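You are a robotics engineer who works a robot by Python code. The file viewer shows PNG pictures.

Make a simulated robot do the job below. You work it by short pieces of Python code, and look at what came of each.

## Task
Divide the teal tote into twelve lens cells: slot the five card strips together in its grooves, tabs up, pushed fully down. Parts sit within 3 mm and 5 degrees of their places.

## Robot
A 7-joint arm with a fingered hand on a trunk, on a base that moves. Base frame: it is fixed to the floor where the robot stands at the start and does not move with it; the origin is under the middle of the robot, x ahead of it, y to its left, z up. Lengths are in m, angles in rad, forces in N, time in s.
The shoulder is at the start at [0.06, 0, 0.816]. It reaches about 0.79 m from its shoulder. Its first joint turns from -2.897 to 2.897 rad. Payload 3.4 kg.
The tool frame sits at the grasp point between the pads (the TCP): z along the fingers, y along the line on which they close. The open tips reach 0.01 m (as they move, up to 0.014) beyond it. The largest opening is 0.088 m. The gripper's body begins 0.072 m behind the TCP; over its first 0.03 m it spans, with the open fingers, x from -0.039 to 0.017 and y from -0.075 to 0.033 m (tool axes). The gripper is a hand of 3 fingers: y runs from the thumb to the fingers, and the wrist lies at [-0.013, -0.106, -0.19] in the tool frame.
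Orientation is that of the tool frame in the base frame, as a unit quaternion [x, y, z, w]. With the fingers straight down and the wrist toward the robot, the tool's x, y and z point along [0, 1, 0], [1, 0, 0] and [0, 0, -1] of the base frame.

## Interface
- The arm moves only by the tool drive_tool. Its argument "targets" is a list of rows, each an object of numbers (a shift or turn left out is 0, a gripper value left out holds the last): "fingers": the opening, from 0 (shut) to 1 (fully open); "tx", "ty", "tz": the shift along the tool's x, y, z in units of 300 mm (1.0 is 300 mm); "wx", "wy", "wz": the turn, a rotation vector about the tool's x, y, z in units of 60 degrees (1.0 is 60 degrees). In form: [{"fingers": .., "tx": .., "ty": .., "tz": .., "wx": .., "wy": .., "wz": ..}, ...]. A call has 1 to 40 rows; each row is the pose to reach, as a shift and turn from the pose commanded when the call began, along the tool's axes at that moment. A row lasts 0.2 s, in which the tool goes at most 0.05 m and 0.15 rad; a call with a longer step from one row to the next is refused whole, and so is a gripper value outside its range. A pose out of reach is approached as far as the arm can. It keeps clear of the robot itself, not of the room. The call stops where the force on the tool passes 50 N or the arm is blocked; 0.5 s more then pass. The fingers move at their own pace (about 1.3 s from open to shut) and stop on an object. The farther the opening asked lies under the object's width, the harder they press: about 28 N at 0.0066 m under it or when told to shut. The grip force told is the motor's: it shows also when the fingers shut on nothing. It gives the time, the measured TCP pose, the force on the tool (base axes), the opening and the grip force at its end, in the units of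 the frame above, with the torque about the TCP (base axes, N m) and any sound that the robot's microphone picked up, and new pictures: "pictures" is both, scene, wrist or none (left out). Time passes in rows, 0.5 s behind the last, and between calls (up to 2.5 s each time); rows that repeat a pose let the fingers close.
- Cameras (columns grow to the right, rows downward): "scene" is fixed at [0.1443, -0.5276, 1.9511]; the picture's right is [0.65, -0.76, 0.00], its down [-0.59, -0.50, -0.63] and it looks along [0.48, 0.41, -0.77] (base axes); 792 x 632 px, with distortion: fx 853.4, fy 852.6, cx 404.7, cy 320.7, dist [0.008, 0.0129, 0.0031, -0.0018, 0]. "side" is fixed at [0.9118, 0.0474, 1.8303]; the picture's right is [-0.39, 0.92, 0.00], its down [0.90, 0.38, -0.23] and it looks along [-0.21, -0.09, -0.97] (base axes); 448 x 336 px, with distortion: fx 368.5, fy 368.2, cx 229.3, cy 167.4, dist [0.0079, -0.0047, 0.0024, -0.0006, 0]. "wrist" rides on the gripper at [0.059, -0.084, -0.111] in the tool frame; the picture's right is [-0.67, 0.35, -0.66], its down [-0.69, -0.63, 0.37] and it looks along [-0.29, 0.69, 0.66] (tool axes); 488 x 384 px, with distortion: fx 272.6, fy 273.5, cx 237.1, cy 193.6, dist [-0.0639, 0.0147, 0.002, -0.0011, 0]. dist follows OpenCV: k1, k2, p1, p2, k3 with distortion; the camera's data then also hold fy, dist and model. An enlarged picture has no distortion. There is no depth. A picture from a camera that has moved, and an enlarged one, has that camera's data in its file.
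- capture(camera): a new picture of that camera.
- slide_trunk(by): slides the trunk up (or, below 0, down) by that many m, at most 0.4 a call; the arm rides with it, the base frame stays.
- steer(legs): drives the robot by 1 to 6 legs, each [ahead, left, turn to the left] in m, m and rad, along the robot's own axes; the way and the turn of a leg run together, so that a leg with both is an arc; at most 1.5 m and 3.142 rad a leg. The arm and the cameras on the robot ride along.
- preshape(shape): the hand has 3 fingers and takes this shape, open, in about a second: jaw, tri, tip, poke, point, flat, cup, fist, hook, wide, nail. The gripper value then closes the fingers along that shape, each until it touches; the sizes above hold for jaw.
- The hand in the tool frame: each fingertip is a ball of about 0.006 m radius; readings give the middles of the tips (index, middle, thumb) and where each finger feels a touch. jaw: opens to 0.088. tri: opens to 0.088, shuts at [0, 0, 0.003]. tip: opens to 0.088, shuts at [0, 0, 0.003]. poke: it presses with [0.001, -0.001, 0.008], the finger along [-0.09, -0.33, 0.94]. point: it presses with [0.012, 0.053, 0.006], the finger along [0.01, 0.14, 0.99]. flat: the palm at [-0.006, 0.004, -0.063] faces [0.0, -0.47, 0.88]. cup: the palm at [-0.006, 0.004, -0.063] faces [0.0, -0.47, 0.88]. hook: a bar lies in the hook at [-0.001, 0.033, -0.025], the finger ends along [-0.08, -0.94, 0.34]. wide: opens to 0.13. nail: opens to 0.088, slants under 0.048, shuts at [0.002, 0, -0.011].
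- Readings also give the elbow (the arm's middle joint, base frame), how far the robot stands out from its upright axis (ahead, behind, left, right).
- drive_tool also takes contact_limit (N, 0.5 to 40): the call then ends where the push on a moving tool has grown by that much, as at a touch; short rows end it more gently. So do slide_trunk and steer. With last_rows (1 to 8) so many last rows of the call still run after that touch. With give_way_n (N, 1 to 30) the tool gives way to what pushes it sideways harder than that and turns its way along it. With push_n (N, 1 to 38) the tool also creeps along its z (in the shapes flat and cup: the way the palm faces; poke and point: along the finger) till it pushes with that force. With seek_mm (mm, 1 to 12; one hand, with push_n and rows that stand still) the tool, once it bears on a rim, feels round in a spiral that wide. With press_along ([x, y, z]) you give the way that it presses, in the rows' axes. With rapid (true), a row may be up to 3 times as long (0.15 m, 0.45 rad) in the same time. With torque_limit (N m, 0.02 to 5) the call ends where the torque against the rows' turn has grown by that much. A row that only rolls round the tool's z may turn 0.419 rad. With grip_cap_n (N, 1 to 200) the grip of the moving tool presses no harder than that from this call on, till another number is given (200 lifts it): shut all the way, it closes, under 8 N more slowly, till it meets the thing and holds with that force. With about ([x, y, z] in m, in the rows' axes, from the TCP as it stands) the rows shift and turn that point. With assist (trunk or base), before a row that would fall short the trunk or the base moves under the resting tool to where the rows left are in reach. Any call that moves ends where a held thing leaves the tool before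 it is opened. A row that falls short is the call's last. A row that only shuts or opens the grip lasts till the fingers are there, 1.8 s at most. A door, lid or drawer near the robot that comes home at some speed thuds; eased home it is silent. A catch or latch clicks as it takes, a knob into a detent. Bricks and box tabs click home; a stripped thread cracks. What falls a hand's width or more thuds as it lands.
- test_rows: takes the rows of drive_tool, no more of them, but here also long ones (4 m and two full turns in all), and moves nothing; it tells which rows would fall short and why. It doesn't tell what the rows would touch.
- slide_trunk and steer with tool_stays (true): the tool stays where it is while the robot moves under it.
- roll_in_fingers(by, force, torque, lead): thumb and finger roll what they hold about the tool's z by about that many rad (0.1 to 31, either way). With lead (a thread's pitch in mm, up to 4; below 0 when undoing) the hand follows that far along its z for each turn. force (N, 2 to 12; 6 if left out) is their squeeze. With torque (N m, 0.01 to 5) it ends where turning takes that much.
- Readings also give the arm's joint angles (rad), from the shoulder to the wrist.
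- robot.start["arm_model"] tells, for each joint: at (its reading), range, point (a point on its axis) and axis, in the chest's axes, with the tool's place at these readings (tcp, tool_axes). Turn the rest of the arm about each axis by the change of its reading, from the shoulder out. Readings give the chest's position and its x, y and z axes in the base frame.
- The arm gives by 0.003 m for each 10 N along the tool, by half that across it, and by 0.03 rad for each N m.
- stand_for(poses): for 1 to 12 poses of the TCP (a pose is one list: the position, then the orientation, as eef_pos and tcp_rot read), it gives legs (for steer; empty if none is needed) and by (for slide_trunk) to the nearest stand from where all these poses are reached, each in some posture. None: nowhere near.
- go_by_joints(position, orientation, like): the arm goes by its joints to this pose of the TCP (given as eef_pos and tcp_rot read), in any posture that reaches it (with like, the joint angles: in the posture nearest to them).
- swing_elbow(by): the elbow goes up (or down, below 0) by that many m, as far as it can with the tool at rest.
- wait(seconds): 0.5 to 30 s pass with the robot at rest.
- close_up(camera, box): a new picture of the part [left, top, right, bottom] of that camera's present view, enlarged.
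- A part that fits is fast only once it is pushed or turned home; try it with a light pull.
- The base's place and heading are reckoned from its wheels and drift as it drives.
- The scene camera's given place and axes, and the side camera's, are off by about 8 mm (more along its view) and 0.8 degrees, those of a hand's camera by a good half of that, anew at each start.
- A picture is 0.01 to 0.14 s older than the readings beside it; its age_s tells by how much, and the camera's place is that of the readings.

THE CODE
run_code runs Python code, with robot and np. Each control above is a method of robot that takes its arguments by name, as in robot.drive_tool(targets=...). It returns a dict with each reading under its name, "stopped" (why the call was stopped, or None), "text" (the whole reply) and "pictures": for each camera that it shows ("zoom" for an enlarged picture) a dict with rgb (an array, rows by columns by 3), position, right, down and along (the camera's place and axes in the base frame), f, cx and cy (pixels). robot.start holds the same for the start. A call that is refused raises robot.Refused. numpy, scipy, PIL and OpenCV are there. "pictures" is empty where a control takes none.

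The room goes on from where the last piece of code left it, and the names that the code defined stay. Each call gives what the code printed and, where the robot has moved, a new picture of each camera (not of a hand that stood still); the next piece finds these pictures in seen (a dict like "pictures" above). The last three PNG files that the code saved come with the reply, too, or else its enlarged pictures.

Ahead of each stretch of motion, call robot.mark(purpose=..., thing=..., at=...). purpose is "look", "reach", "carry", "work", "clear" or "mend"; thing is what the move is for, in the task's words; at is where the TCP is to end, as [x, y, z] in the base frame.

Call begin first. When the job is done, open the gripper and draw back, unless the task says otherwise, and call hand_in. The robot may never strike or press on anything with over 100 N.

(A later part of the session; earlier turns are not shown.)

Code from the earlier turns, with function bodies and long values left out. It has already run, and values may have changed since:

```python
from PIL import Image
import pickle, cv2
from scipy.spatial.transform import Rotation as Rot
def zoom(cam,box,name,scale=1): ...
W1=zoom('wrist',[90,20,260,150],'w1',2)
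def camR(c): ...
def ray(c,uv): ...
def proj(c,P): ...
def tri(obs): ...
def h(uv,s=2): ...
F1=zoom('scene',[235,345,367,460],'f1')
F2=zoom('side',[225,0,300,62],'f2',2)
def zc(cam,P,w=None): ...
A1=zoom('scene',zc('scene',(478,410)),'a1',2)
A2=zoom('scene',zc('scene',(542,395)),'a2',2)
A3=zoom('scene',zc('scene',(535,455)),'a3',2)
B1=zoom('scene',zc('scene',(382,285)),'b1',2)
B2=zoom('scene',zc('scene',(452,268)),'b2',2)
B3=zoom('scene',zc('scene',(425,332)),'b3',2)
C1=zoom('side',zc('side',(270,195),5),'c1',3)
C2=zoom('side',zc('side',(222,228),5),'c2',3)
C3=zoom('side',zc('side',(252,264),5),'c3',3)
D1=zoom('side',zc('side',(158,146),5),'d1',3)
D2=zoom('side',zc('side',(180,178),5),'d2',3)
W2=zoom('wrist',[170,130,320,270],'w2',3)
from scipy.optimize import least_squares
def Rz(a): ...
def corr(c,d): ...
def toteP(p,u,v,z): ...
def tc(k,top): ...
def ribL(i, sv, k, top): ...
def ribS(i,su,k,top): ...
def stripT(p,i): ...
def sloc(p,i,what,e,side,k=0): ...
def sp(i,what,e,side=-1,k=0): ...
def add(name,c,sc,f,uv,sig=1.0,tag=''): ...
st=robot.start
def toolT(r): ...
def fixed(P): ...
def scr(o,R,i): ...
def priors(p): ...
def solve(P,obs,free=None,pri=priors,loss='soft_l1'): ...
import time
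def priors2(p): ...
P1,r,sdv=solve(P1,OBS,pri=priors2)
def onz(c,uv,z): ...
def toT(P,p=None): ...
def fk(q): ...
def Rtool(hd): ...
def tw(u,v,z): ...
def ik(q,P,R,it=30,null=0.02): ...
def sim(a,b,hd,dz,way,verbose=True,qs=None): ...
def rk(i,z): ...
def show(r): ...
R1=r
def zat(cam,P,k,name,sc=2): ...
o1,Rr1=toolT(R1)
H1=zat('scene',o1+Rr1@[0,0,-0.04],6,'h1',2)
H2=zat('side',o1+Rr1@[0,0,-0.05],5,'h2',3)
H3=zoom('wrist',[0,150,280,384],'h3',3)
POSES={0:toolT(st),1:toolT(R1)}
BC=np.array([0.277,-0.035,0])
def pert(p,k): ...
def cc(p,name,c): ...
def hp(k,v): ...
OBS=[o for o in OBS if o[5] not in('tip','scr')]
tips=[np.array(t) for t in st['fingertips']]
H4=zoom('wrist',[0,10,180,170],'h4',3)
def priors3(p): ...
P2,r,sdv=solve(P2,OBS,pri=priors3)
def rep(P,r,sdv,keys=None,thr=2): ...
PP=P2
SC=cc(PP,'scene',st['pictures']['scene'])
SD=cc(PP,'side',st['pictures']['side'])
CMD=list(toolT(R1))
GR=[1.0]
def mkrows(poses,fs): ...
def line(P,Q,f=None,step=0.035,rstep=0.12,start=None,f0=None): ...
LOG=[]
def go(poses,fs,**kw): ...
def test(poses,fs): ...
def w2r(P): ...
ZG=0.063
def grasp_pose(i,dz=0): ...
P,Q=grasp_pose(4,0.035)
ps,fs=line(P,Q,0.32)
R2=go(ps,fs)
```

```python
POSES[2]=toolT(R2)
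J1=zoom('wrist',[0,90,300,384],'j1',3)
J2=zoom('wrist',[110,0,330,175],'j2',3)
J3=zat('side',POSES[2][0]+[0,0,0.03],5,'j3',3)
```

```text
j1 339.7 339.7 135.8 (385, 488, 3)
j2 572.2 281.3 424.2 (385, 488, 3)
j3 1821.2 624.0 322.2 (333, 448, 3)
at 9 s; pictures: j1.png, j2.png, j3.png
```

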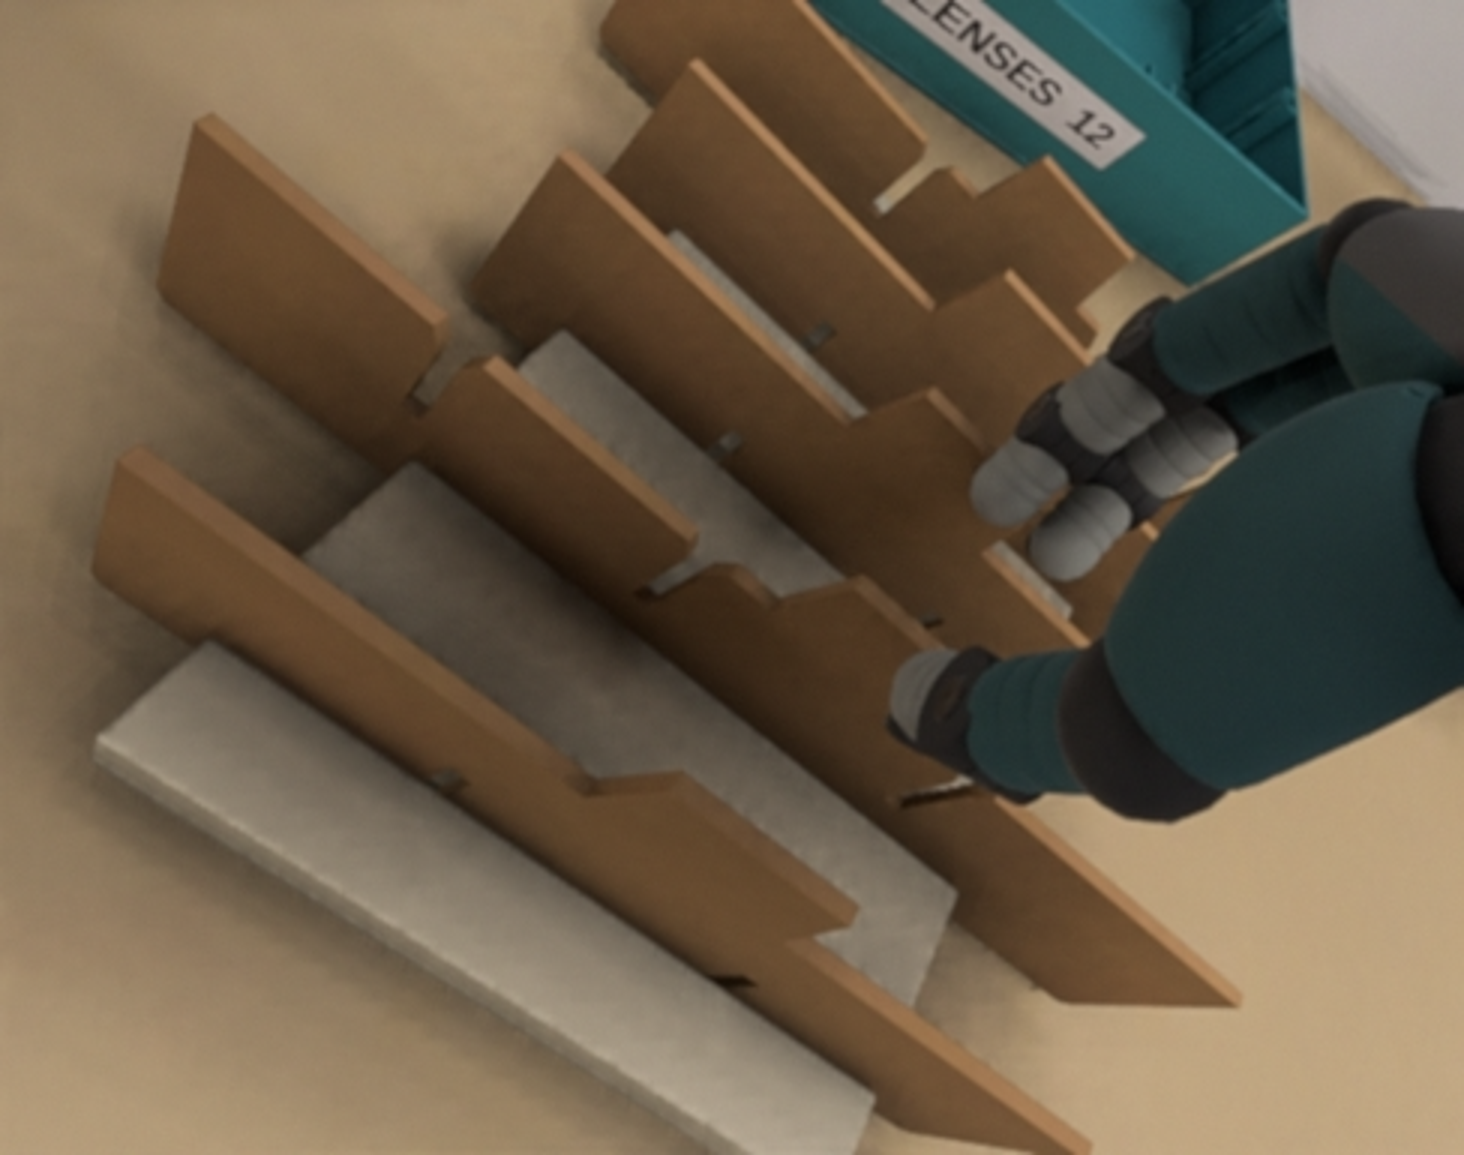

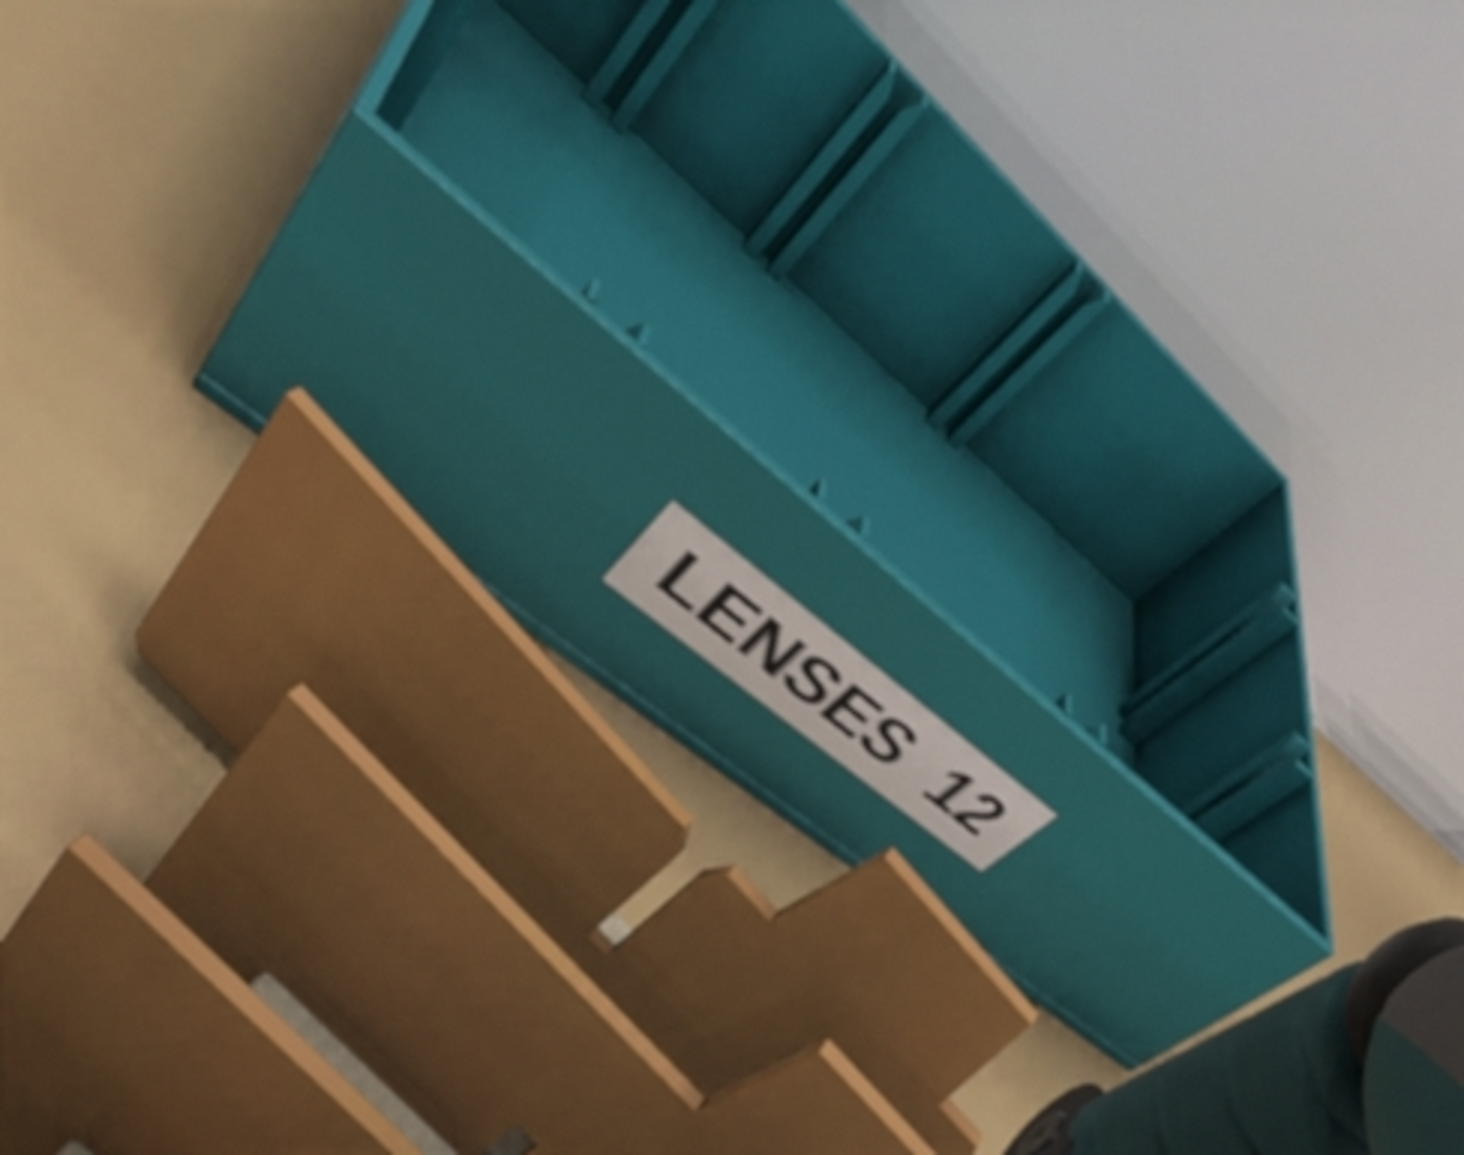

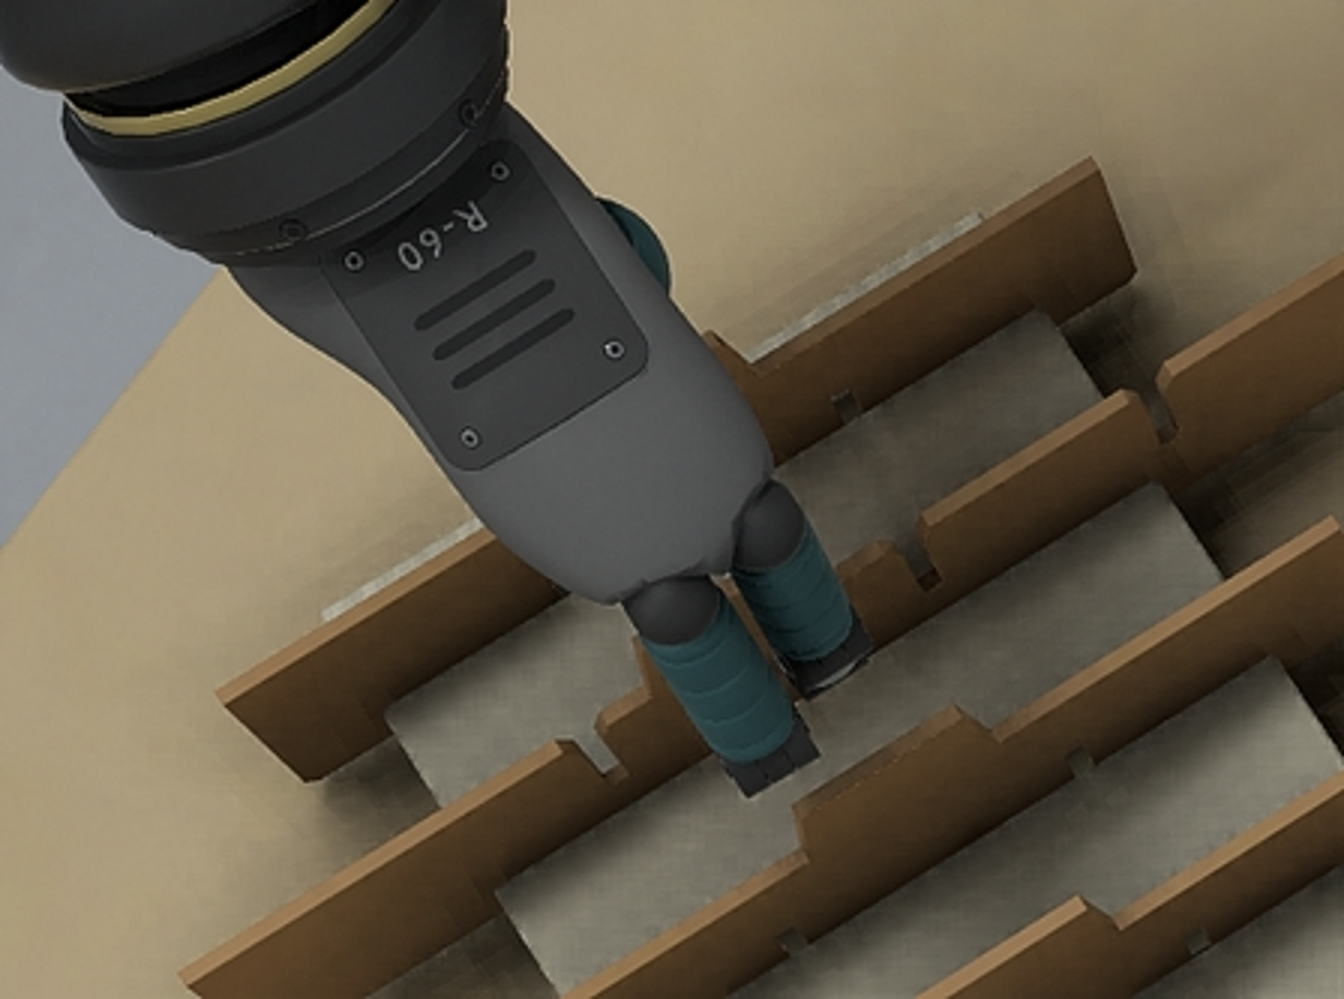

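```python
from scipy.ndimage import map_coordinates, gaussian_filter
def outline(i):
    lng=i in (1,4); fl=-1 if i==1 else 1; L=0.2383/2 if lng else 0.1783/2; hh=0.054; th=0.0218; off=0.0075*fl if lng else 0
    top=[(off+0.019,hh),(off+0.016,hh+th),(off-0.016,hh+th),(off-0.019,hh)]
    pts=[(-L,0.0032),(-L+0.0021,0)]
    if not lng:
        for s in (-0.03,0.03): pts+=[(s-0.005,0),(s-0.002,0.004),(s-0.002,0.0279),(s+0.002,0.0279),(s+0.002,0.004),(s+0.005,0)]
    pts+=[(L-0.0021,0),(L,0.0032),(L,hh)]
    segs=[(off,top)]
    if lng:
        for s in np.array([-0.075,-0.025,0.04])*fl: segs.append((s,[(s+0.0047,hh),(s+0.002,hh-0.0045),(s+0.002,0.0263),(s-0.002,0.0263),(s-0.002,hh-0.0045),(s-0.0047,hh)]))
    for s,g_ in sorted(segs,key=lambda a:-a[0]): pts+=g_
    return np.array(pts+[(-L,hh)])
TS=0.003
def strip_edges(i):
    ol=outline(i); E=[]; n=len(ol)
    for k in range(n):
        a,b=ol[k],ol[(k+1)%n]; d=b-a; ln=np.linalg.norm(d)
        if ln<0.008: continue
        nn=np.array([d[1],0,-d[0]])/ln
        for sd_ in (-1,1): E.append((np.array([a[0],sd_*TS/2,a[1]]),np.array([b[0],sd_*TS/2,b[1]]),nn,np.array([0,sd_,0.]),1.0))
    return E
def tote_edges():
    L,W,H,t,fz=0.2454/2,0.1853/2,0.0585,0.0027,0.003; E=[]; A=np.array; Z=A([0,0,1.]); X=A([1.,0,0]); Y=A([0,1.,0])
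    for s in (-1,1):
        E+=[(A([-L,s*W,H]),A([L,s*W,H]),Z,s*Y,0.5),(A([s*L,-W,H]),A([s*L,W,H]),Z,s*X,0.5),(A([-L+t,s*(W-t),H]),A([L-t,s*(W-t),H]),Z,-s*Y,0.4),(A([s*(L-t),-W+t,H]),A([s*(L-t),W-t,H]),Z,-s*X,0.4)]
        for s2 in (-1,1): E.append((A([s*L,s2*W,0.004]),A([s*L,s2*W,H]),s*X,s2*Y,0.5))
        for g_ in (-0.075,-0.025,0.04):
            for k,nn in ((-0.0058,-1),(-0.0021,1),(0.0021,-1),(0.0058,1)): E.append((A([g_+k,s*(W-t-0.006),0.006]),A([g_+k,s*(W-t-0.006),H-0.006]),-s*Y,nn*X,0.7))
        for g_ in (-0.03,0.03):
            for k,nn in ((-0.0058,-1),(-0.0021,1),(0.0021,-1),(0.0058,1)): E.append((A([s*(L-t-0.006),g_+k,0.006]),A([s*(L-t-0.006),g_+k,H-0.006]),-s*X,nn*Y,0.7))
    u0,u1,z0,z1=LAB
    for a,b in (((u0,z0),(u1,z0)),((u1,z0),(u1,z1)),((u1,z1),(u0,z1)),((u0,z1),(u0,z0))): E.append((A([a[0],-W-0.0002,a[1]]),A([b[0],-W-0.0002,b[1]]),-Y,-Y,1.5))
    return E
def tote_boxes():
    L,W,H,t=0.2454/2,0.1853/2,0.0585,0.0027; B=[]
    for s in (-1,1):
        B+=[((0,s*(W-t/2),H/2),(L,t/2,H/2)),((s*(L-t/2),0,H/2),(t/2,W,H/2))]
        for k in (-0.00395,0.00395):
            for g_ in (-0.075,-0.025,0.04): B.append(((g_+k,s*(W-t-0.003),H/2),(0.00185,0.003,H/2)))
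            for g_ in (-0.03,0.03): B.append(((s*(L-t-0.003),g_+k,H/2),(0.003,0.00185,H/2)))
    return B
def toteT(p): return np.array([p['tp'][0],p['tp'][1],p['zt'][0]]),Rz(p['tp'][2])
b3=cc(PP,'scene',B3); oT,RT=toteT(PP)
lab=[]
for uv in [(800,732),(797,834),(1403,388),(1393,490)]:
    o,d=ray(b3,h(uv)); o=RT.T@(o-oT); d=RT.T@d; lab.append(o+d*(-0.1853/2-0.0002-o[1])/d[1])
lab=np.array(lab); print(lab); LAB=(lab[:2,0].mean(),lab[2:,0].mean(),lab[[1,3],2].mean(),lab[[0,2],2].mean())
from matplotlib.path import Path as MPath
```

```text
[[-0.0498 -0.0928  0.0414]
 [-0.0498 -0.0928  0.0193]
 [ 0.0506 -0.0928  0.041 ]
 [ 0.0506 -0.0928  0.0192]]
Traceback (most recent call last):
  File "code17", line 50, in <module>
    from matplotlib.path import Path as MPath
ModuleNotFoundError: No module named 'matplotlib'
at 9 s; pictures: none, as the robot has not moved
```

```python
LAB=(-0.0497,0.0505,0.0192,0.0412)
def inpoly(pt,poly):
    x,y=pt[:,0:1],pt[:,1:2]; a=poly; b=np.roll(poly,-1,0)
    c=((a[:,1]>y)!=(b[:,1]>y))&(x<(b[:,0]-a[:,0])*(y-a[:,1])/(b[:,1]-a[:,1]+1e-12)+a[:,0])
    return c.sum(1)%2==1
def occluded(C,X,objs):
    # objs: dict name->(o,R); 'tote','rack',1..5
    D=C-X; D/=np.linalg.norm(D,axis=1)[:,None]; X=X+D*0.0006; occ=np.zeros(len(X),bool)
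    for k,(o,R) in objs.items():
        x=(X-o)@R; d=D@R
        if isinstance(k,int):
            ol=outline(k)
            for yy in (-TS/2*0.9,0,TS/2*0.9):
                t=(yy-x[:,1])/(d[:,1]+1e-12); q=x+d*t[:,None]; occ|=(t>0)&inpoly(q[:,[0,2]],ol)
        else:
            for c,hf in (tote_boxes() if k=='tote' else [((0,0,0.006),(0.072,0.105,0.013))]):
                t1=(np.array(c)-hf-x)/(d+1e-12); t2=(np.array(c)+hf-x)/(d+1e-12)
                tn=np.minimum(t1,t2).max(1); tf=np.maximum(t1,t2).min(1); occ|=(tf>tn+1e-4)&(tf>0)
    return occ
def samples(c,k,objs,dpx=7):
    o,R=objs[k]; C=c['position']; out=[]
    for a,b,n1,n2,w in (tote_edges() if k=='tote' else strip_edges(k)):
        m=o+R@((a+b)/2); v=C-m; v/=np.linalg.norm(v); f1,f2=(R@n1)@v,(R@n2)@v
        if max(f1,f2)<0.02: continue
        if min(f1,f2)>0 and min(f1,f2)*TS*c['f']/np.linalg.norm(C-m)<2.5 and k!='tote': continue
        ln=np.linalg.norm(b-a); n=int(np.clip(ln*c['f']/np.linalg.norm(C-m)/dpx,2,40)); e=min(0.2,0.002/ln)
        for s in np.linspace(e,1-e,n): out.append(np.r_[a+(b-a)*s,(b-a)/ln,w])
    out=np.array(out); X=o+out[:,:3]@R.T
    ok=((X-C)@c['along'])>0.03; out=out[ok];X=X[ok]
    uv=proj(c,X); Hh,Ww=c['rgb'].shape[:2]
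    ok=(uv[:,0]>6)&(uv[:,0]<Ww-7)&(uv[:,1]>6)&(uv[:,1]<Hh-7); out=out[ok];X=X[ok]
    if len(out): out=out[~occluded(C,X,objs)]
    return out
def search(c,k,objs,win,mask=None):
    S=samples(c,k,objs)
    if len(S)==0: return None
    o,R=objs[k]; X=o+S[:,:3]@R.T; uv=proj(c,X); tg=proj(c,X+S[:,3:6]@R.T*0.0005)-uv; tg/=np.linalg.norm(tg,axis=1)[:,None]; nm=np.stack([-tg[:,1],tg[:,0]],1)
    im=c['rgb'].astype(float); ts=np.arange(-win-1,win+1.01,0.25); al=np.arange(-2,2.1,1)
    pts=uv[:,None,None,:]+ts[None,:,None,None]*nm[:,None,None,:]+al[None,None,:,None]*tg[:,None,None,:]
    pr=np.stack([map_coordinates(im[...,ch],[pts[...,1],pts[...,0]],order=1,mode='nearest').mean(2) for ch in range(3)],-1)
    pr=gaussian_filter(pr,(0,2,0),mode='nearest'); g=np.linalg.norm(np.gradient(pr,axis=1),axis=2)*4
    pk=(g[:,1:-1]>g[:,:-2])&(g[:,1:-1]>=g[:,2:]); sc=np.sqrt(g[:,1:-1])*pk*np.exp(-0.5*(ts[1:-1]/(0.7*win))**2)*(np.abs(ts[1:-1])<=win)
    j=sc.argmax(1)+1; ii=np.arange(len(S)); gm=g[ii,j]; den=g[ii,j-1]-2*gm+g[ii,j+1]
    off=ts[j]+0.25*np.clip(0.5*(g[ii,j-1]-g[ii,j+1])/(den-1e-9),-1,1); ok=(sc.max(1)>0)&(gm>3.5)
    q=uv+nm*off[:,None]
    if k!='tote':
        pa,pb=pr[ii,np.clip(j-8,0,len(ts)-1)],pr[ii,np.clip(j+8,0,len(ts)-1)]
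        br=lambda p:(p[:,0]>1.22*p[:,1]*0.97)&(p[:,0]>1.5*p[:,2])
        ok&=br(pa)|br(pb)
    if mask is not None: ok&=~mask(c,q)
    return dict(X=S[ok,:3],q=q[ok],n=nm[ok],w=S[ok,6]*np.clip(gm[ok]/12,0.3,1))
def overlay(c,objs,name,sc=3,keys=None,ms=None):
    im=cv2.resize(c['rgb'],None,fx=sc,fy=sc,interpolation=cv2.INTER_CUBIC)
    for k in keys or objs:
        if k=='rack': continue
        S=samples(c,k,objs,4)
        if len(S)==0: continue
        o,R=objs[k]
        for u in (proj(c,o+S[:,:3]@R.T)+.5)*sc-.5: cv2.circle(im,(int(round(u[0]*4)),int(round(u[1]*4))),5,(255,255,0) if k=='tote' else (0,255,255),-1,cv2.LINE_AA,2)
    Image.fromarray(im).save(name+'.png')
def world(p,ks=(1,2,3,4,5)):
    d={'tote':toteT(p),'rack':stripT(p,3)}
    for i in ks: d[i]=stripT(p,i)
    return d
PP['e2']=np.zeros(6)
overlay(cc(PP,'wrist2',J1),world(PP),'o1'); overlay(cc(PP,'wrist2',J2),world(PP),'o2'); overlay(cc(PP,'scene',A2),world(PP),'o3',2)
```

```text
at 9 s; pictures: o1.png, o2.png, o3.png
```

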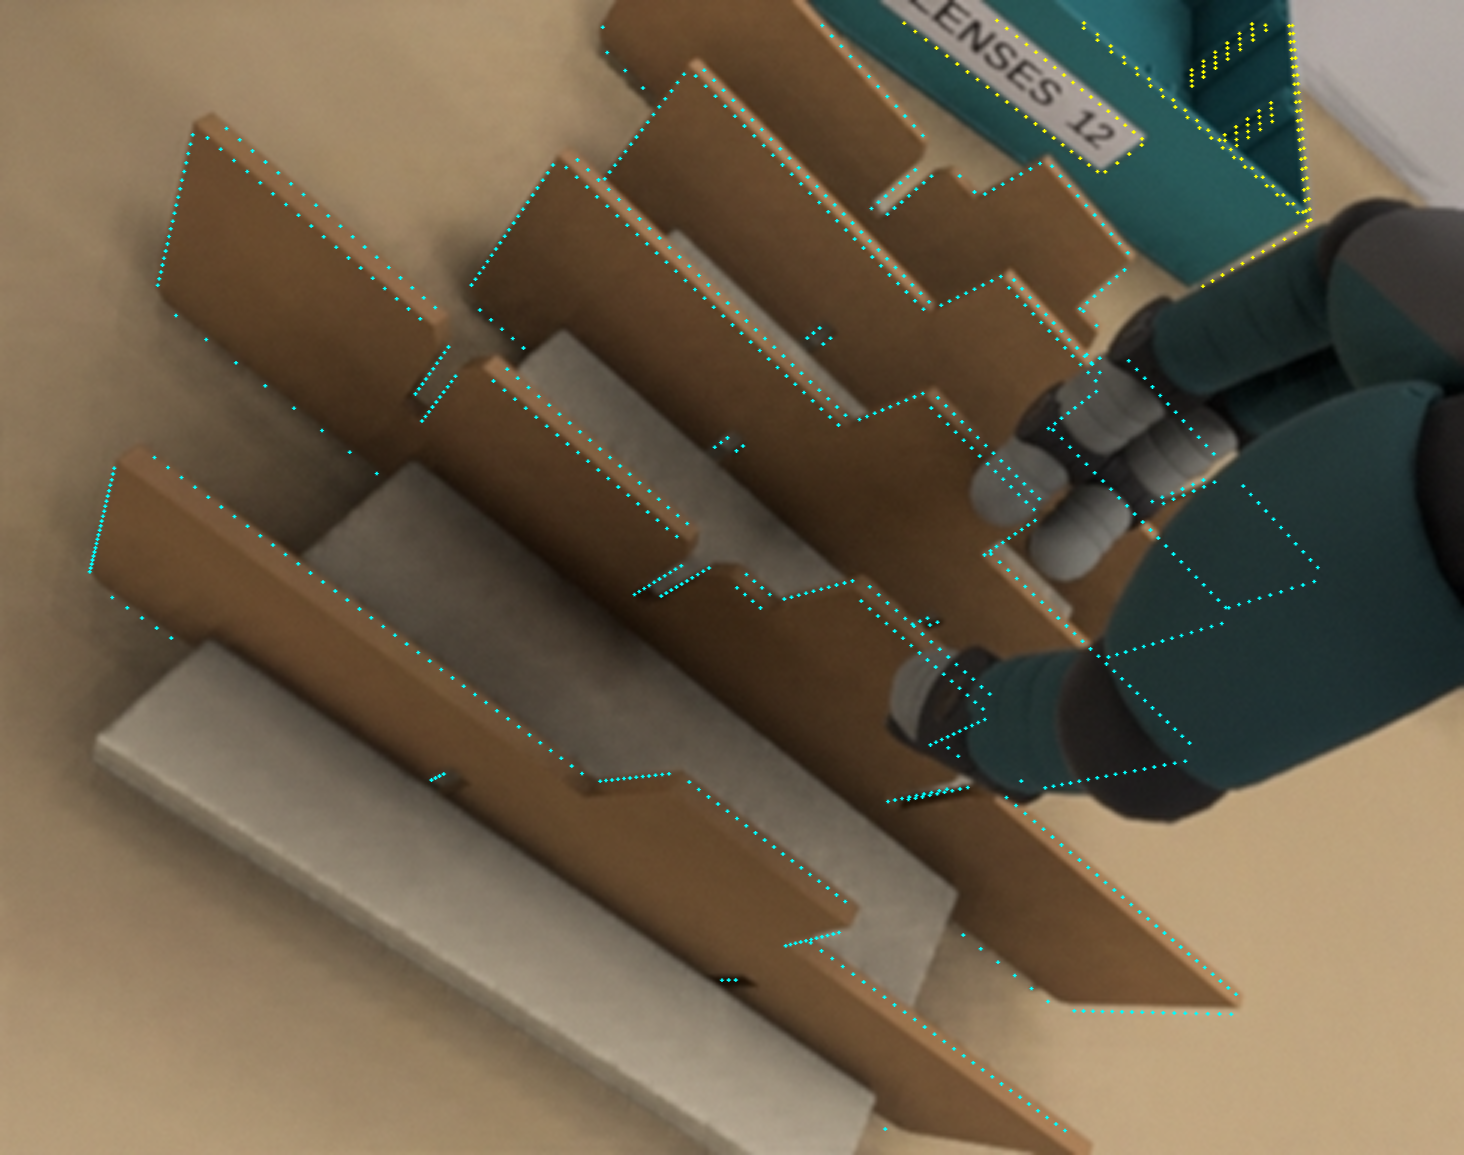

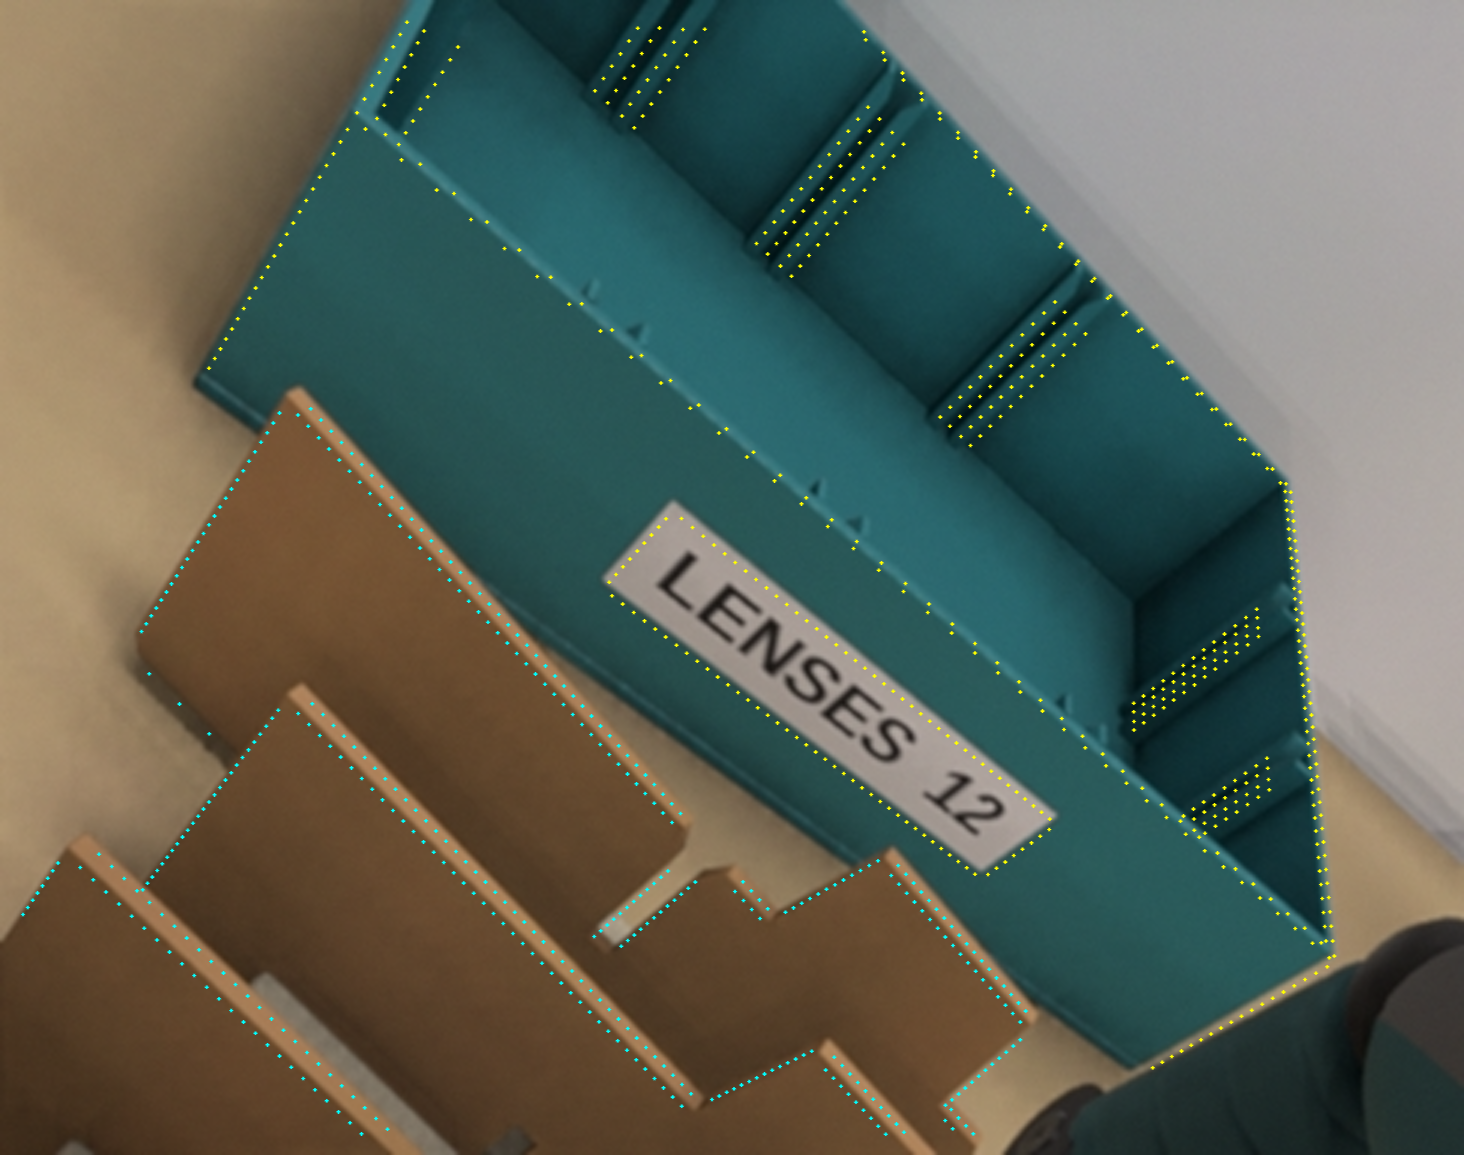

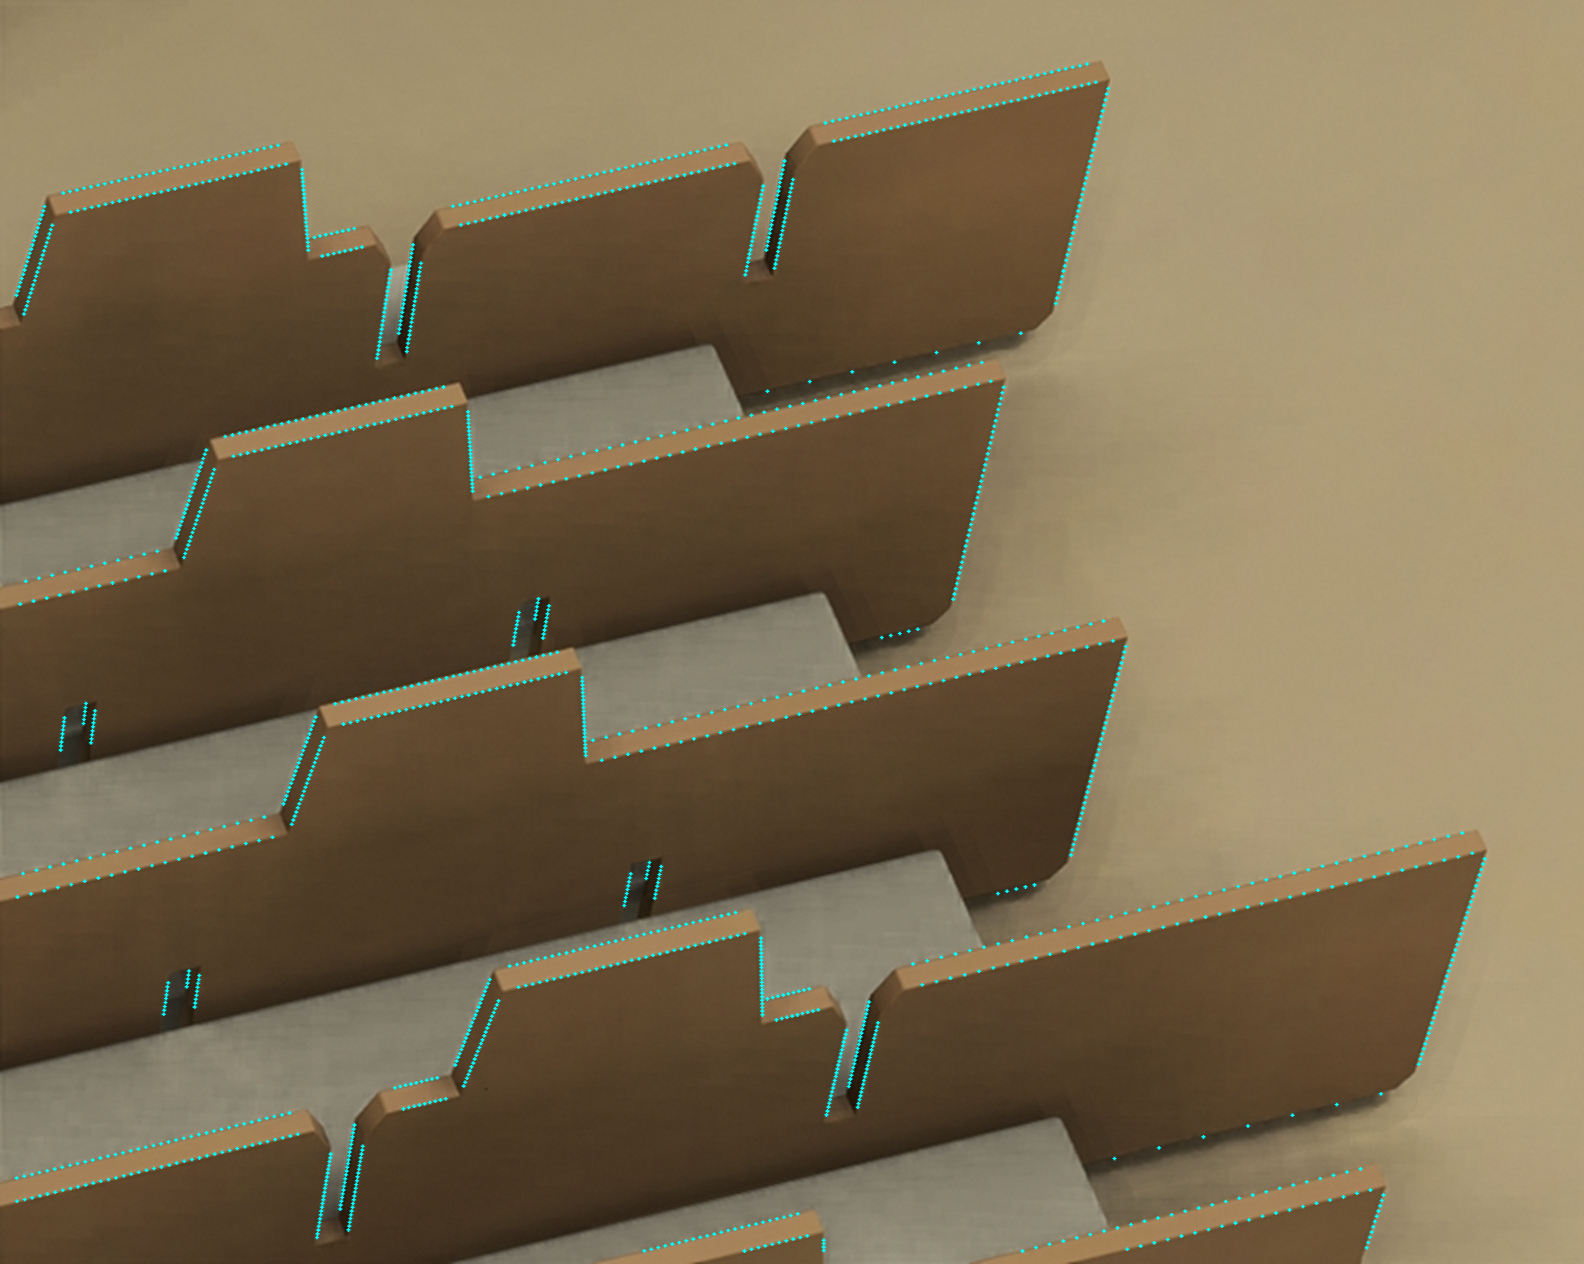

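```python
def hmask(c,q):
    # hand region of the wrist picture, in normalised coordinates
    x=np.stack([(q[:,0]-c['cx'])/c['f']*272.6+237.1,(q[:,1]-c['cy'])/c['f']*273.5+193.6],1)
    return inpoly(x,np.array([(218,212),(232,190),(262,168),(330,130),(600,130),(600,500),(420,500),(362,272),(280,310),(225,305),(198,280),(198,258),(235,240)]))
def efit(P,views,free,objf,pobs=(),pri=None,wins=(5,3,2),verbose=True):
    # views: (name,c,keys,sigma)
    n=[len(P[k]) for k in free]; ix=np.cumsum([0]+n)
    def un(x):
        p=dict(P)
        for j,k in enumerate(free): p[k]=x[ix[j]:ix[j+1]]
        return p
    x=np.concatenate([P[k] for k in free])
    for win in wins:
        p=un(x); ob=objf(p); M=[]
        for name,c,keys,sg in views:
            k_=cc(p,name,c)
            M.append([(k,search(k_,k,ob,win*(1.5 if name=='scene' else 1),hmask if name.startswith('wrist') else None)) for k in keys])
        def res(x,parts=False):
            p=un(x); ob=objf(p); r=[]; cache={}
            for (name,c,keys,sg),ms in zip(views,M):
                k_=cc(p,name,c); cache[id(c)]=k_
                for k,m in ms:
                    if m is None or len(m['X'])==0: continue
                    o,R=ob[k]; d=((proj(k_,o+m['X']@R.T)-m['q'])*m['n']).sum(1)
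                    if parts: r.append((name,k,len(d),round(float(np.median(np.abs(d))),2)))
                    else: r.append(np.sign(d)*np.sqrt(np.log1p((d/0.6)**2))*0.6*m['w']/sg)
            if parts: return r
            for name,c,f,uv,sig,tag in pobs:
                if id(c) not in cache: cache[id(c)]=cc(p,name,c)
                r.append((proj(cache[id(c)],f(p))[0]-uv)/sig)
            if pri: r.append(pri(p))
            return np.concatenate(r)
        s=least_squares(res,x,x_scale=0.001,max_nfev=12); x=s.x
    sdv=np.sqrt(np.diag(np.linalg.pinv(s.jac.T@s.jac)))
    if verbose: print(res(x,True))
    return un(x),{k:sdv[ix[j]:ix[j+1]] for j,k in enumerate(free)}
t2=[np.array(t) for t in R2['fingertips']]
add('wrist2',J1,3,hp(2,(1,t2[1])),(1065,546),1,'tip');add('wrist2',J1,3,hp(2,(0,t2[0])),(1007,491),1,'tip')
add('side',J3,3,hp(2,0),(615,348),.5,'scr');add('side',J3,3,hp(2,1),(470,438),.5,'scr');add('side',J3,3,hp(2,2),(500,171),.5,'scr');add('side',J3,3,hp(2,3),(353,261),.5,'scr')
add('side',H2,3,hp(1,2),(758,161),.5,'scr');add('side',H2,3,hp(1,3),(579,60),.5,'scr')
PP['scr']=np.r_[PP['scr'][:6],PP['scr'][:3]+[0,-0.025,-0.02],PP['scr'][3:6]+[0,-0.025,-0.02]]
ALL=['tote',1,2,3,4,5]
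VIEWS=[('scene',c,ALL,1.5) for c in (A1,A2,A3,B1,B2,B3)]+[('side',c,ALL,1.2) for c in (C1,C2,C3,D1,D2)]+[('wrist0',W1,['tote'],1.2),('wrist0',W2,[1,2,3,4],1.2),('wrist1',H3,[1,2,3,4,5],1.2),('wrist1',H4,['tote'],1.2),('wrist2',J1,ALL,1.2),('wrist2',J2,ALL,1.2)]
HOBS=[o for o in OBS if o[5] in('tip','scr')]
def pri4(p):
    return np.concatenate([priors(p),p['dr']/[.003,.003,.006],p['tipo']/0.0005]+[p[k]/[.0008,.0008,.0008,.003,.003,.003] for k in p if k[0]=='e' and k[1:].isdigit()])
FREE=['cs','cd','cw','tp','zt','zs','s1','s2','s3','s4','s5','scr','e0','e1','e2','dr','tipo']
t=time.time()
P3,sdv=efit(PP,VIEWS,FREE,world,HOBS,pri4)
print(time.time()-t)
for k in FREE: print(k,P3[k],sdv[k])
for name,c,f,uv,sig,tag in HOBS: print(name,tag,proj(cc(P3,name,c),f(P3))[0]-uv)
def truetool(p,k):
    Re,t=pert(p,k); o,R=POSES[k]; return Re@o+t,Re@R
o,R=truetool(P3,2); os_,Rs=stripT(P3,4); print('tcp in strip',Rs.T@(o-os_),'\n',Rs.T@R)
```

```text
[('scene', 1, 293, 0.22), ('scene', 2, 264, 0.27), ('scene', 3, 250, 0.25), ('scene', 4, 285, 0.24), ('scene', 5, 87, 0.25), ('scene', 1, 271, 0.17), ('scene', 2, 231, 0.22), ('scene', 3, 250, 0.24), ('scene', 4, 335, 0.21), ('scene', 5, 72, 0.23), ('scene', 2, 5, 0.25), ('scene', 3, 138, 0.29), ('scene', 4, 364, 0.24), ('scene', 5, 302, 0.22), ('scene', 'tote', 464, 0.34), ('scene', 'tote', 463, 0.36), ('scene', 'tote', 260, 0.26), ('scene', 1, 173, 0.34), ('side', 'tote', 300, 0.21), ('side', 'tote', 188, 0.33), ('side', 'tote', 267, 0.27), ('side', 1, 31, 0.08), ('side', 2, 54, 0.08), ('side', 3, 89, 0.1), ('side', 4, 139, 0.11), ('side', 5, 89, 0.16), ('side', 'tote', 52, 0.23), ('side', 1, 143, 0.11), ('side', 2, 94, 0.1), ('side', 3, 58, 0.08), ('side', 4, 22, 0.12), ('wrist0', 'tote', 520, 0.42), ('wrist0', 1, 75, 0.26), ('wrist0',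 2, 22, 0.12), ('wrist0', 3, 2, 0.22), ('wrist0', 4, 18, 0.1), ('wrist1', 1, 70, 0.21), ('wrist1', 2, 59, 0.18), ('wrist1', 3, 48, 0.21), ('wrist1', 4, 81, 0.23), ('wrist1', 5, 30, 0.36), ('wrist1', 'tote', 212, 0.29), ('wrist2', 'tote', 93, 0.32), ('wrist2', 1, 33, 0.24), ('wrist2', 2, 55, 0.21), ('wrist2', 3, 62, 0.18), ('wrist2', 4, 132, 0.19), ('wrist2', 5, 80, 0.24), ('wrist2', 'tote', 381, 0.46), ('wrist2', 1, 118, 0.24), ('wrist2', 2, 84, 0.23), ('wrist2', 3, 41, 0.14)]
23.686617612838745
cs [-0.0073 -0.0056 -0.0074  0.011   0.0046  0.0038] [0.0023 0.001  0.0009 0.0006 0.0024 0.0029]
cd [ 0.0032 -0.0002  0.0022  0.0032 -0.0003 -0.0062] [0.002  0.0012 0.0007 0.001  0.0012 0.0037]
cw [-0.0017  0.001  -0.002  -0.0014 -0.0035  0.0025] [0.0005 0.0006 0.0005 0.0026 0.0021 0.0027]
tp [ 0.8439  0.0625 -0.2387] [0.001  0.0016 0.0038]
zt [0.8604] [0.0007]
zs [0.0048] [0.0001]
s1 [ 0.7951 -0.1318 -0.5939 -0.0001  0.0002] [0.0009 0.0014 0.0038 0.0015 0.0007]
s2 [ 0.7727 -0.1649 -0.5945 -0.001  -0.0001] [0.0009 0.0014 0.0038 0.0016 0.0007]
s3 [ 0.7504 -0.1981 -0.5944 -0.0014 -0.0003] [0.001  0.0013 0.0038 0.0015 0.0007]
s4 [ 0.728  -0.2312 -0.5944 -0.0003 -0.0003] [0.001  0.0012 0.0038 0.0013 0.0007]
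s5 [ 0.7056 -0.2643 -0.5949 -0.0007 -0.0001] [0.0011 0.0012 0.0038 0.0015 0.0008]
scr [ 0.006   0.001  -0.0944 -0.0191  0.0009 -0.0932  0.0058 -0.0273 -0.106  -0.0192 -0.0255 -0.1083] [0.0004 0.0004 0.0006 0.0004 0.0004 0.0006 0.0005 0.0005 0.001  0.0005 0.0005 0.001 ]
e0 [ 0.0001 -0.0002  0.0001 -0.0011  0.0022  0.0006] [0.0008 0.0008 0.0005 0.0018 0.0017 0.0025]
e1 [ 0.      0.0004  0.0001 -0.0013 -0.004   0.0013] [0.0006 0.0006 0.0005 0.0017 0.0017 0.002 ]
e2 [-0.0001 -0.0004 -0.0002 -0.0003  0.0007 -0.0011] [0.0006 0.0006 0.0005 0.0018 0.0018 0.002 ]
dr [-0.0007  0.0002 -0.    ] [0.0011 0.0015 0.0029]
tipo [ 0.0001  0.0001 -0.      0.      0.0001 -0.0002 -0.0001 -0.0003  0.0002] [0.0004 0.0004 0.0004 0.0004 0.0004 0.0004 0.0004 0.0004 0.0005]
scene tip [-1.3511  0.8749]
scene tip [-0.2622 -0.6772]
scene tip [-2.3183 -1.8325]
wrist tip [-3.5569  3.0916]
wrist tip [1.043  1.3382]
scene scr [-0.0629  0.148 ]
scene scr [0.0509 0.1998]
side scr [0.4538 0.2431]
side scr [-0.3255  0.3766]
scene scr [-0.5886 -0.1033]
side scr [-0.7405 -0.3449]
side scr [-1.3996 -0.4554]
scene tip [ 2.5712 -2.6937]
scene tip [ 2.5628 -4.0784]
scene tip [ 1.968  -1.3202]
wrist2 tip [ 0.56   -0.1083]
wrist2 tip [-1.0404  0.7783]
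side scr [ 0.0911 -0.0403]
side scr [ 0.23   -0.1521]
side scr [-0.0731 -0.0565]
side scr [0.4967 0.3901]
side scr [-0.0135  0.0762]
side scr [ 0.096  -0.5249]
tcp in strip [0.0042 0.0006 0.0957] 
 [[-1.      0.0053 -0.0026]
 [ 0.0053  1.     -0.0009]
 [ 0.0026 -0.0009 -1.    ]]
at 9 s; pictures: none, as the robot has not moved
```

```python
PP=P3
SC=cc(PP,'scene',st['pictures']['scene']); SD=cc(PP,'side',st['pictures']['side'])
def target_true(i,p,dz=0):
    o,R=stripT(p,i); s0={1:-0.004,4:0.004}.get(i,-0.001); Q=Rtool(p['s%d'%i][2]+(-np.pi/2 if i==1 else np.pi/2))
    return o+R@[s0,0,ZG+dz]+Q[:,1]*0.0005,Q
def corrected(cur,tgt):
    return CMD[0]+tgt[0]-cur[0], tgt[1]@cur[1].T@CMD[1]
P,Q=corrected(truetool(PP,2),target_true(4,PP))
ps,fs=line(P,Q,0.2,step=0.009)
fs=[0.2]*len(ps)
robot.mark(purpose='reach',thing='long card strip',at=list(P))
R3=go(ps+[ps[-1]],fs+[0.0])
```

```text
{'stopped': None, 'time_s': 11.6, 'eef_pos': [0.7327, -0.2332, 0.9295], 'tcp_rot': [0.294, 0.956, 0.001, -0.001], 'force': [0.3, 0.3, 0.9], 'ft_torque': [0.0, -0.01, 0.0], 'gripper_width': 0.0009, 'gripper_force': 28.3, 'fingertips': [[0.0053, 0.0043, 0.0021], [-0.0105, 0.0032, 0.0022], [0.0006, -0.0053, 0.0017]], 'joint angles': [0.333, 0.517, -0.204, 1.513, 0.775, 1.309, -1.969], 'elbow': [0.4662, -0.1297, 1.2219], 'robot x, y, heading': [0.2769, -0.0348, -0.196], 'chest position': [0.2752, -0.0308, 1.013]}
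['touch: [[0.0053, 0.0007, 0.0021], [-0.0097, 0.0012, 0.003], [0.0001, -0.0022, 0.0011]]', "joints allow a turn about the tool's z of: [1.222, -1.222]"]
meas-cmd [ 0.8964  0.5033 -0.5844] [ 2.7937  3.892  -5.4203]
at 12 s; pictures: scene, wrist, side
```

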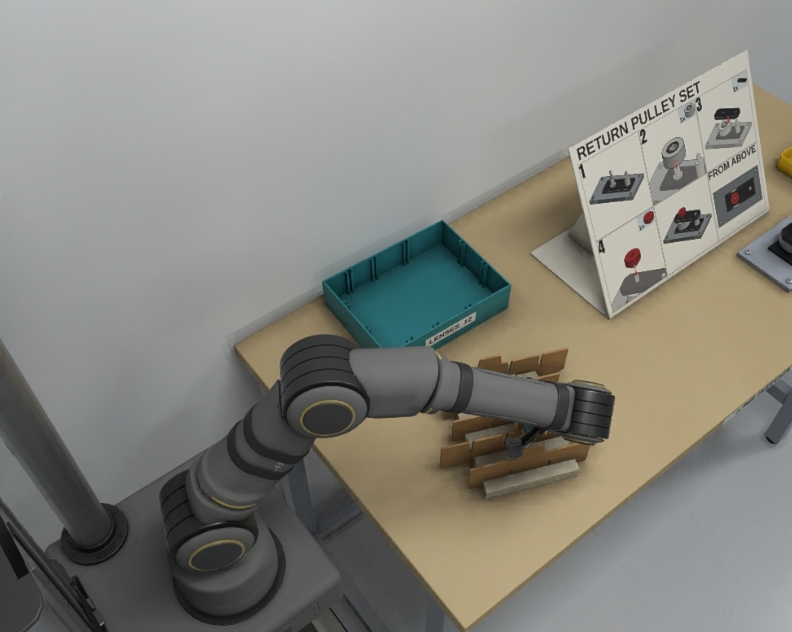

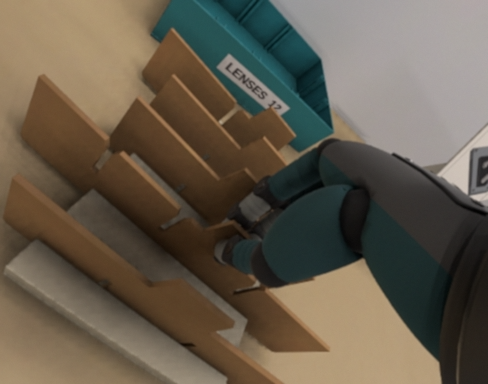

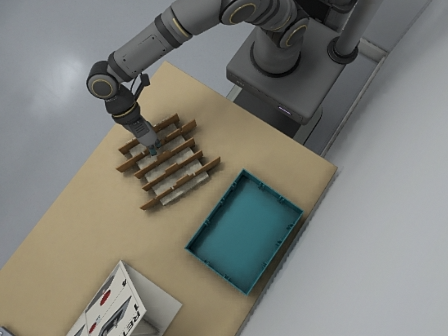

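```python
POSES[3]=toolT(R3); PP['e3']=np.zeros(6)
K1=zoom('wrist',[0,60,340,384],'k1',3)
K2=zoom('wrist',[130,0,340,170],'k2',3)
K3=zat('side',stripT(PP,4)[0]+[0,0,0.05],3.5,'k3',3)
def eprior(k): return lambda p: p['e%d'%k]/[.002,.002,.002,.006,.006,.006]
p,sdv=efit(PP,[('wrist3',K1,ALL,1.2),('wrist3',K2,ALL,1.2),('side',K3,[1,2,3,4,5],1.2)],['e3','s4'],world,pri=eprior(3))
print(p['e3'],p['s4'],PP['s4'],sdv)
o,R=truetool(p,3); os_,Rs=stripT(p,4); print('tcp in strip',Rs.T@(o-os_),'\n',Rs.T@R)
PP['e3']=p['e3']
overlay(cc(p,'wrist3',K1),world(p),'o1'); overlay(cc(p,'side',K3),world(p),'o2')
```

```text
k1 307.7 307.7 159.3 (385, 488, 3)
k2 589.2 248.0 436.0 (385, 488, 3)
k3 1276.1 478.1 248.6 (333, 448, 3)
[('wrist3', 'tote', 105, 0.4), ('wrist3', 1, 36, 0.3), ('wrist3', 2, 47, 0.23), ('wrist3', 3, 56, 0.18), ('wrist3', 4, 98, 0.44), ('wrist3', 5, 88, 0.25), ('wrist3', 'tote', 323, 0.49), ('wrist3', 1, 130, 0.28), ('wrist3', 2, 97, 0.24), ('wrist3', 3, 61, 0.23), ('wrist3', 4, 3, 1.88), ('side', 1, 55, 0.1), ('side', 2, 60, 0.1), ('side', 3, 65, 0.09), ('side', 4, 86, 0.12), ('side', 5, 47, 0.09)]
[-0.0003  0.001  -0.0006 -0.0009  0.0017  0.0001] [ 0.7271 -0.232  -0.5895 -0.0253  0.0024] [ 0.728  -0.2312 -0.5944 -0.0003 -0.0003] {'e3': array([0.0001, 0.0001, 0.0001, 0.0007, 0.0008, 0.0004]), 's4': array([0.0002, 0.0002, 0.0011, 0.0044, 0.0023])}
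tcp in strip [0.0037 0.0008 0.0637] 
 [[-1.      0.0072 -0.001 ]
 [ 0.0071  0.9997  0.025 ]
 [ 0.0012  0.025  -0.9997]]
at 12 s; pictures: k3.png, o1.png, o2.png
```

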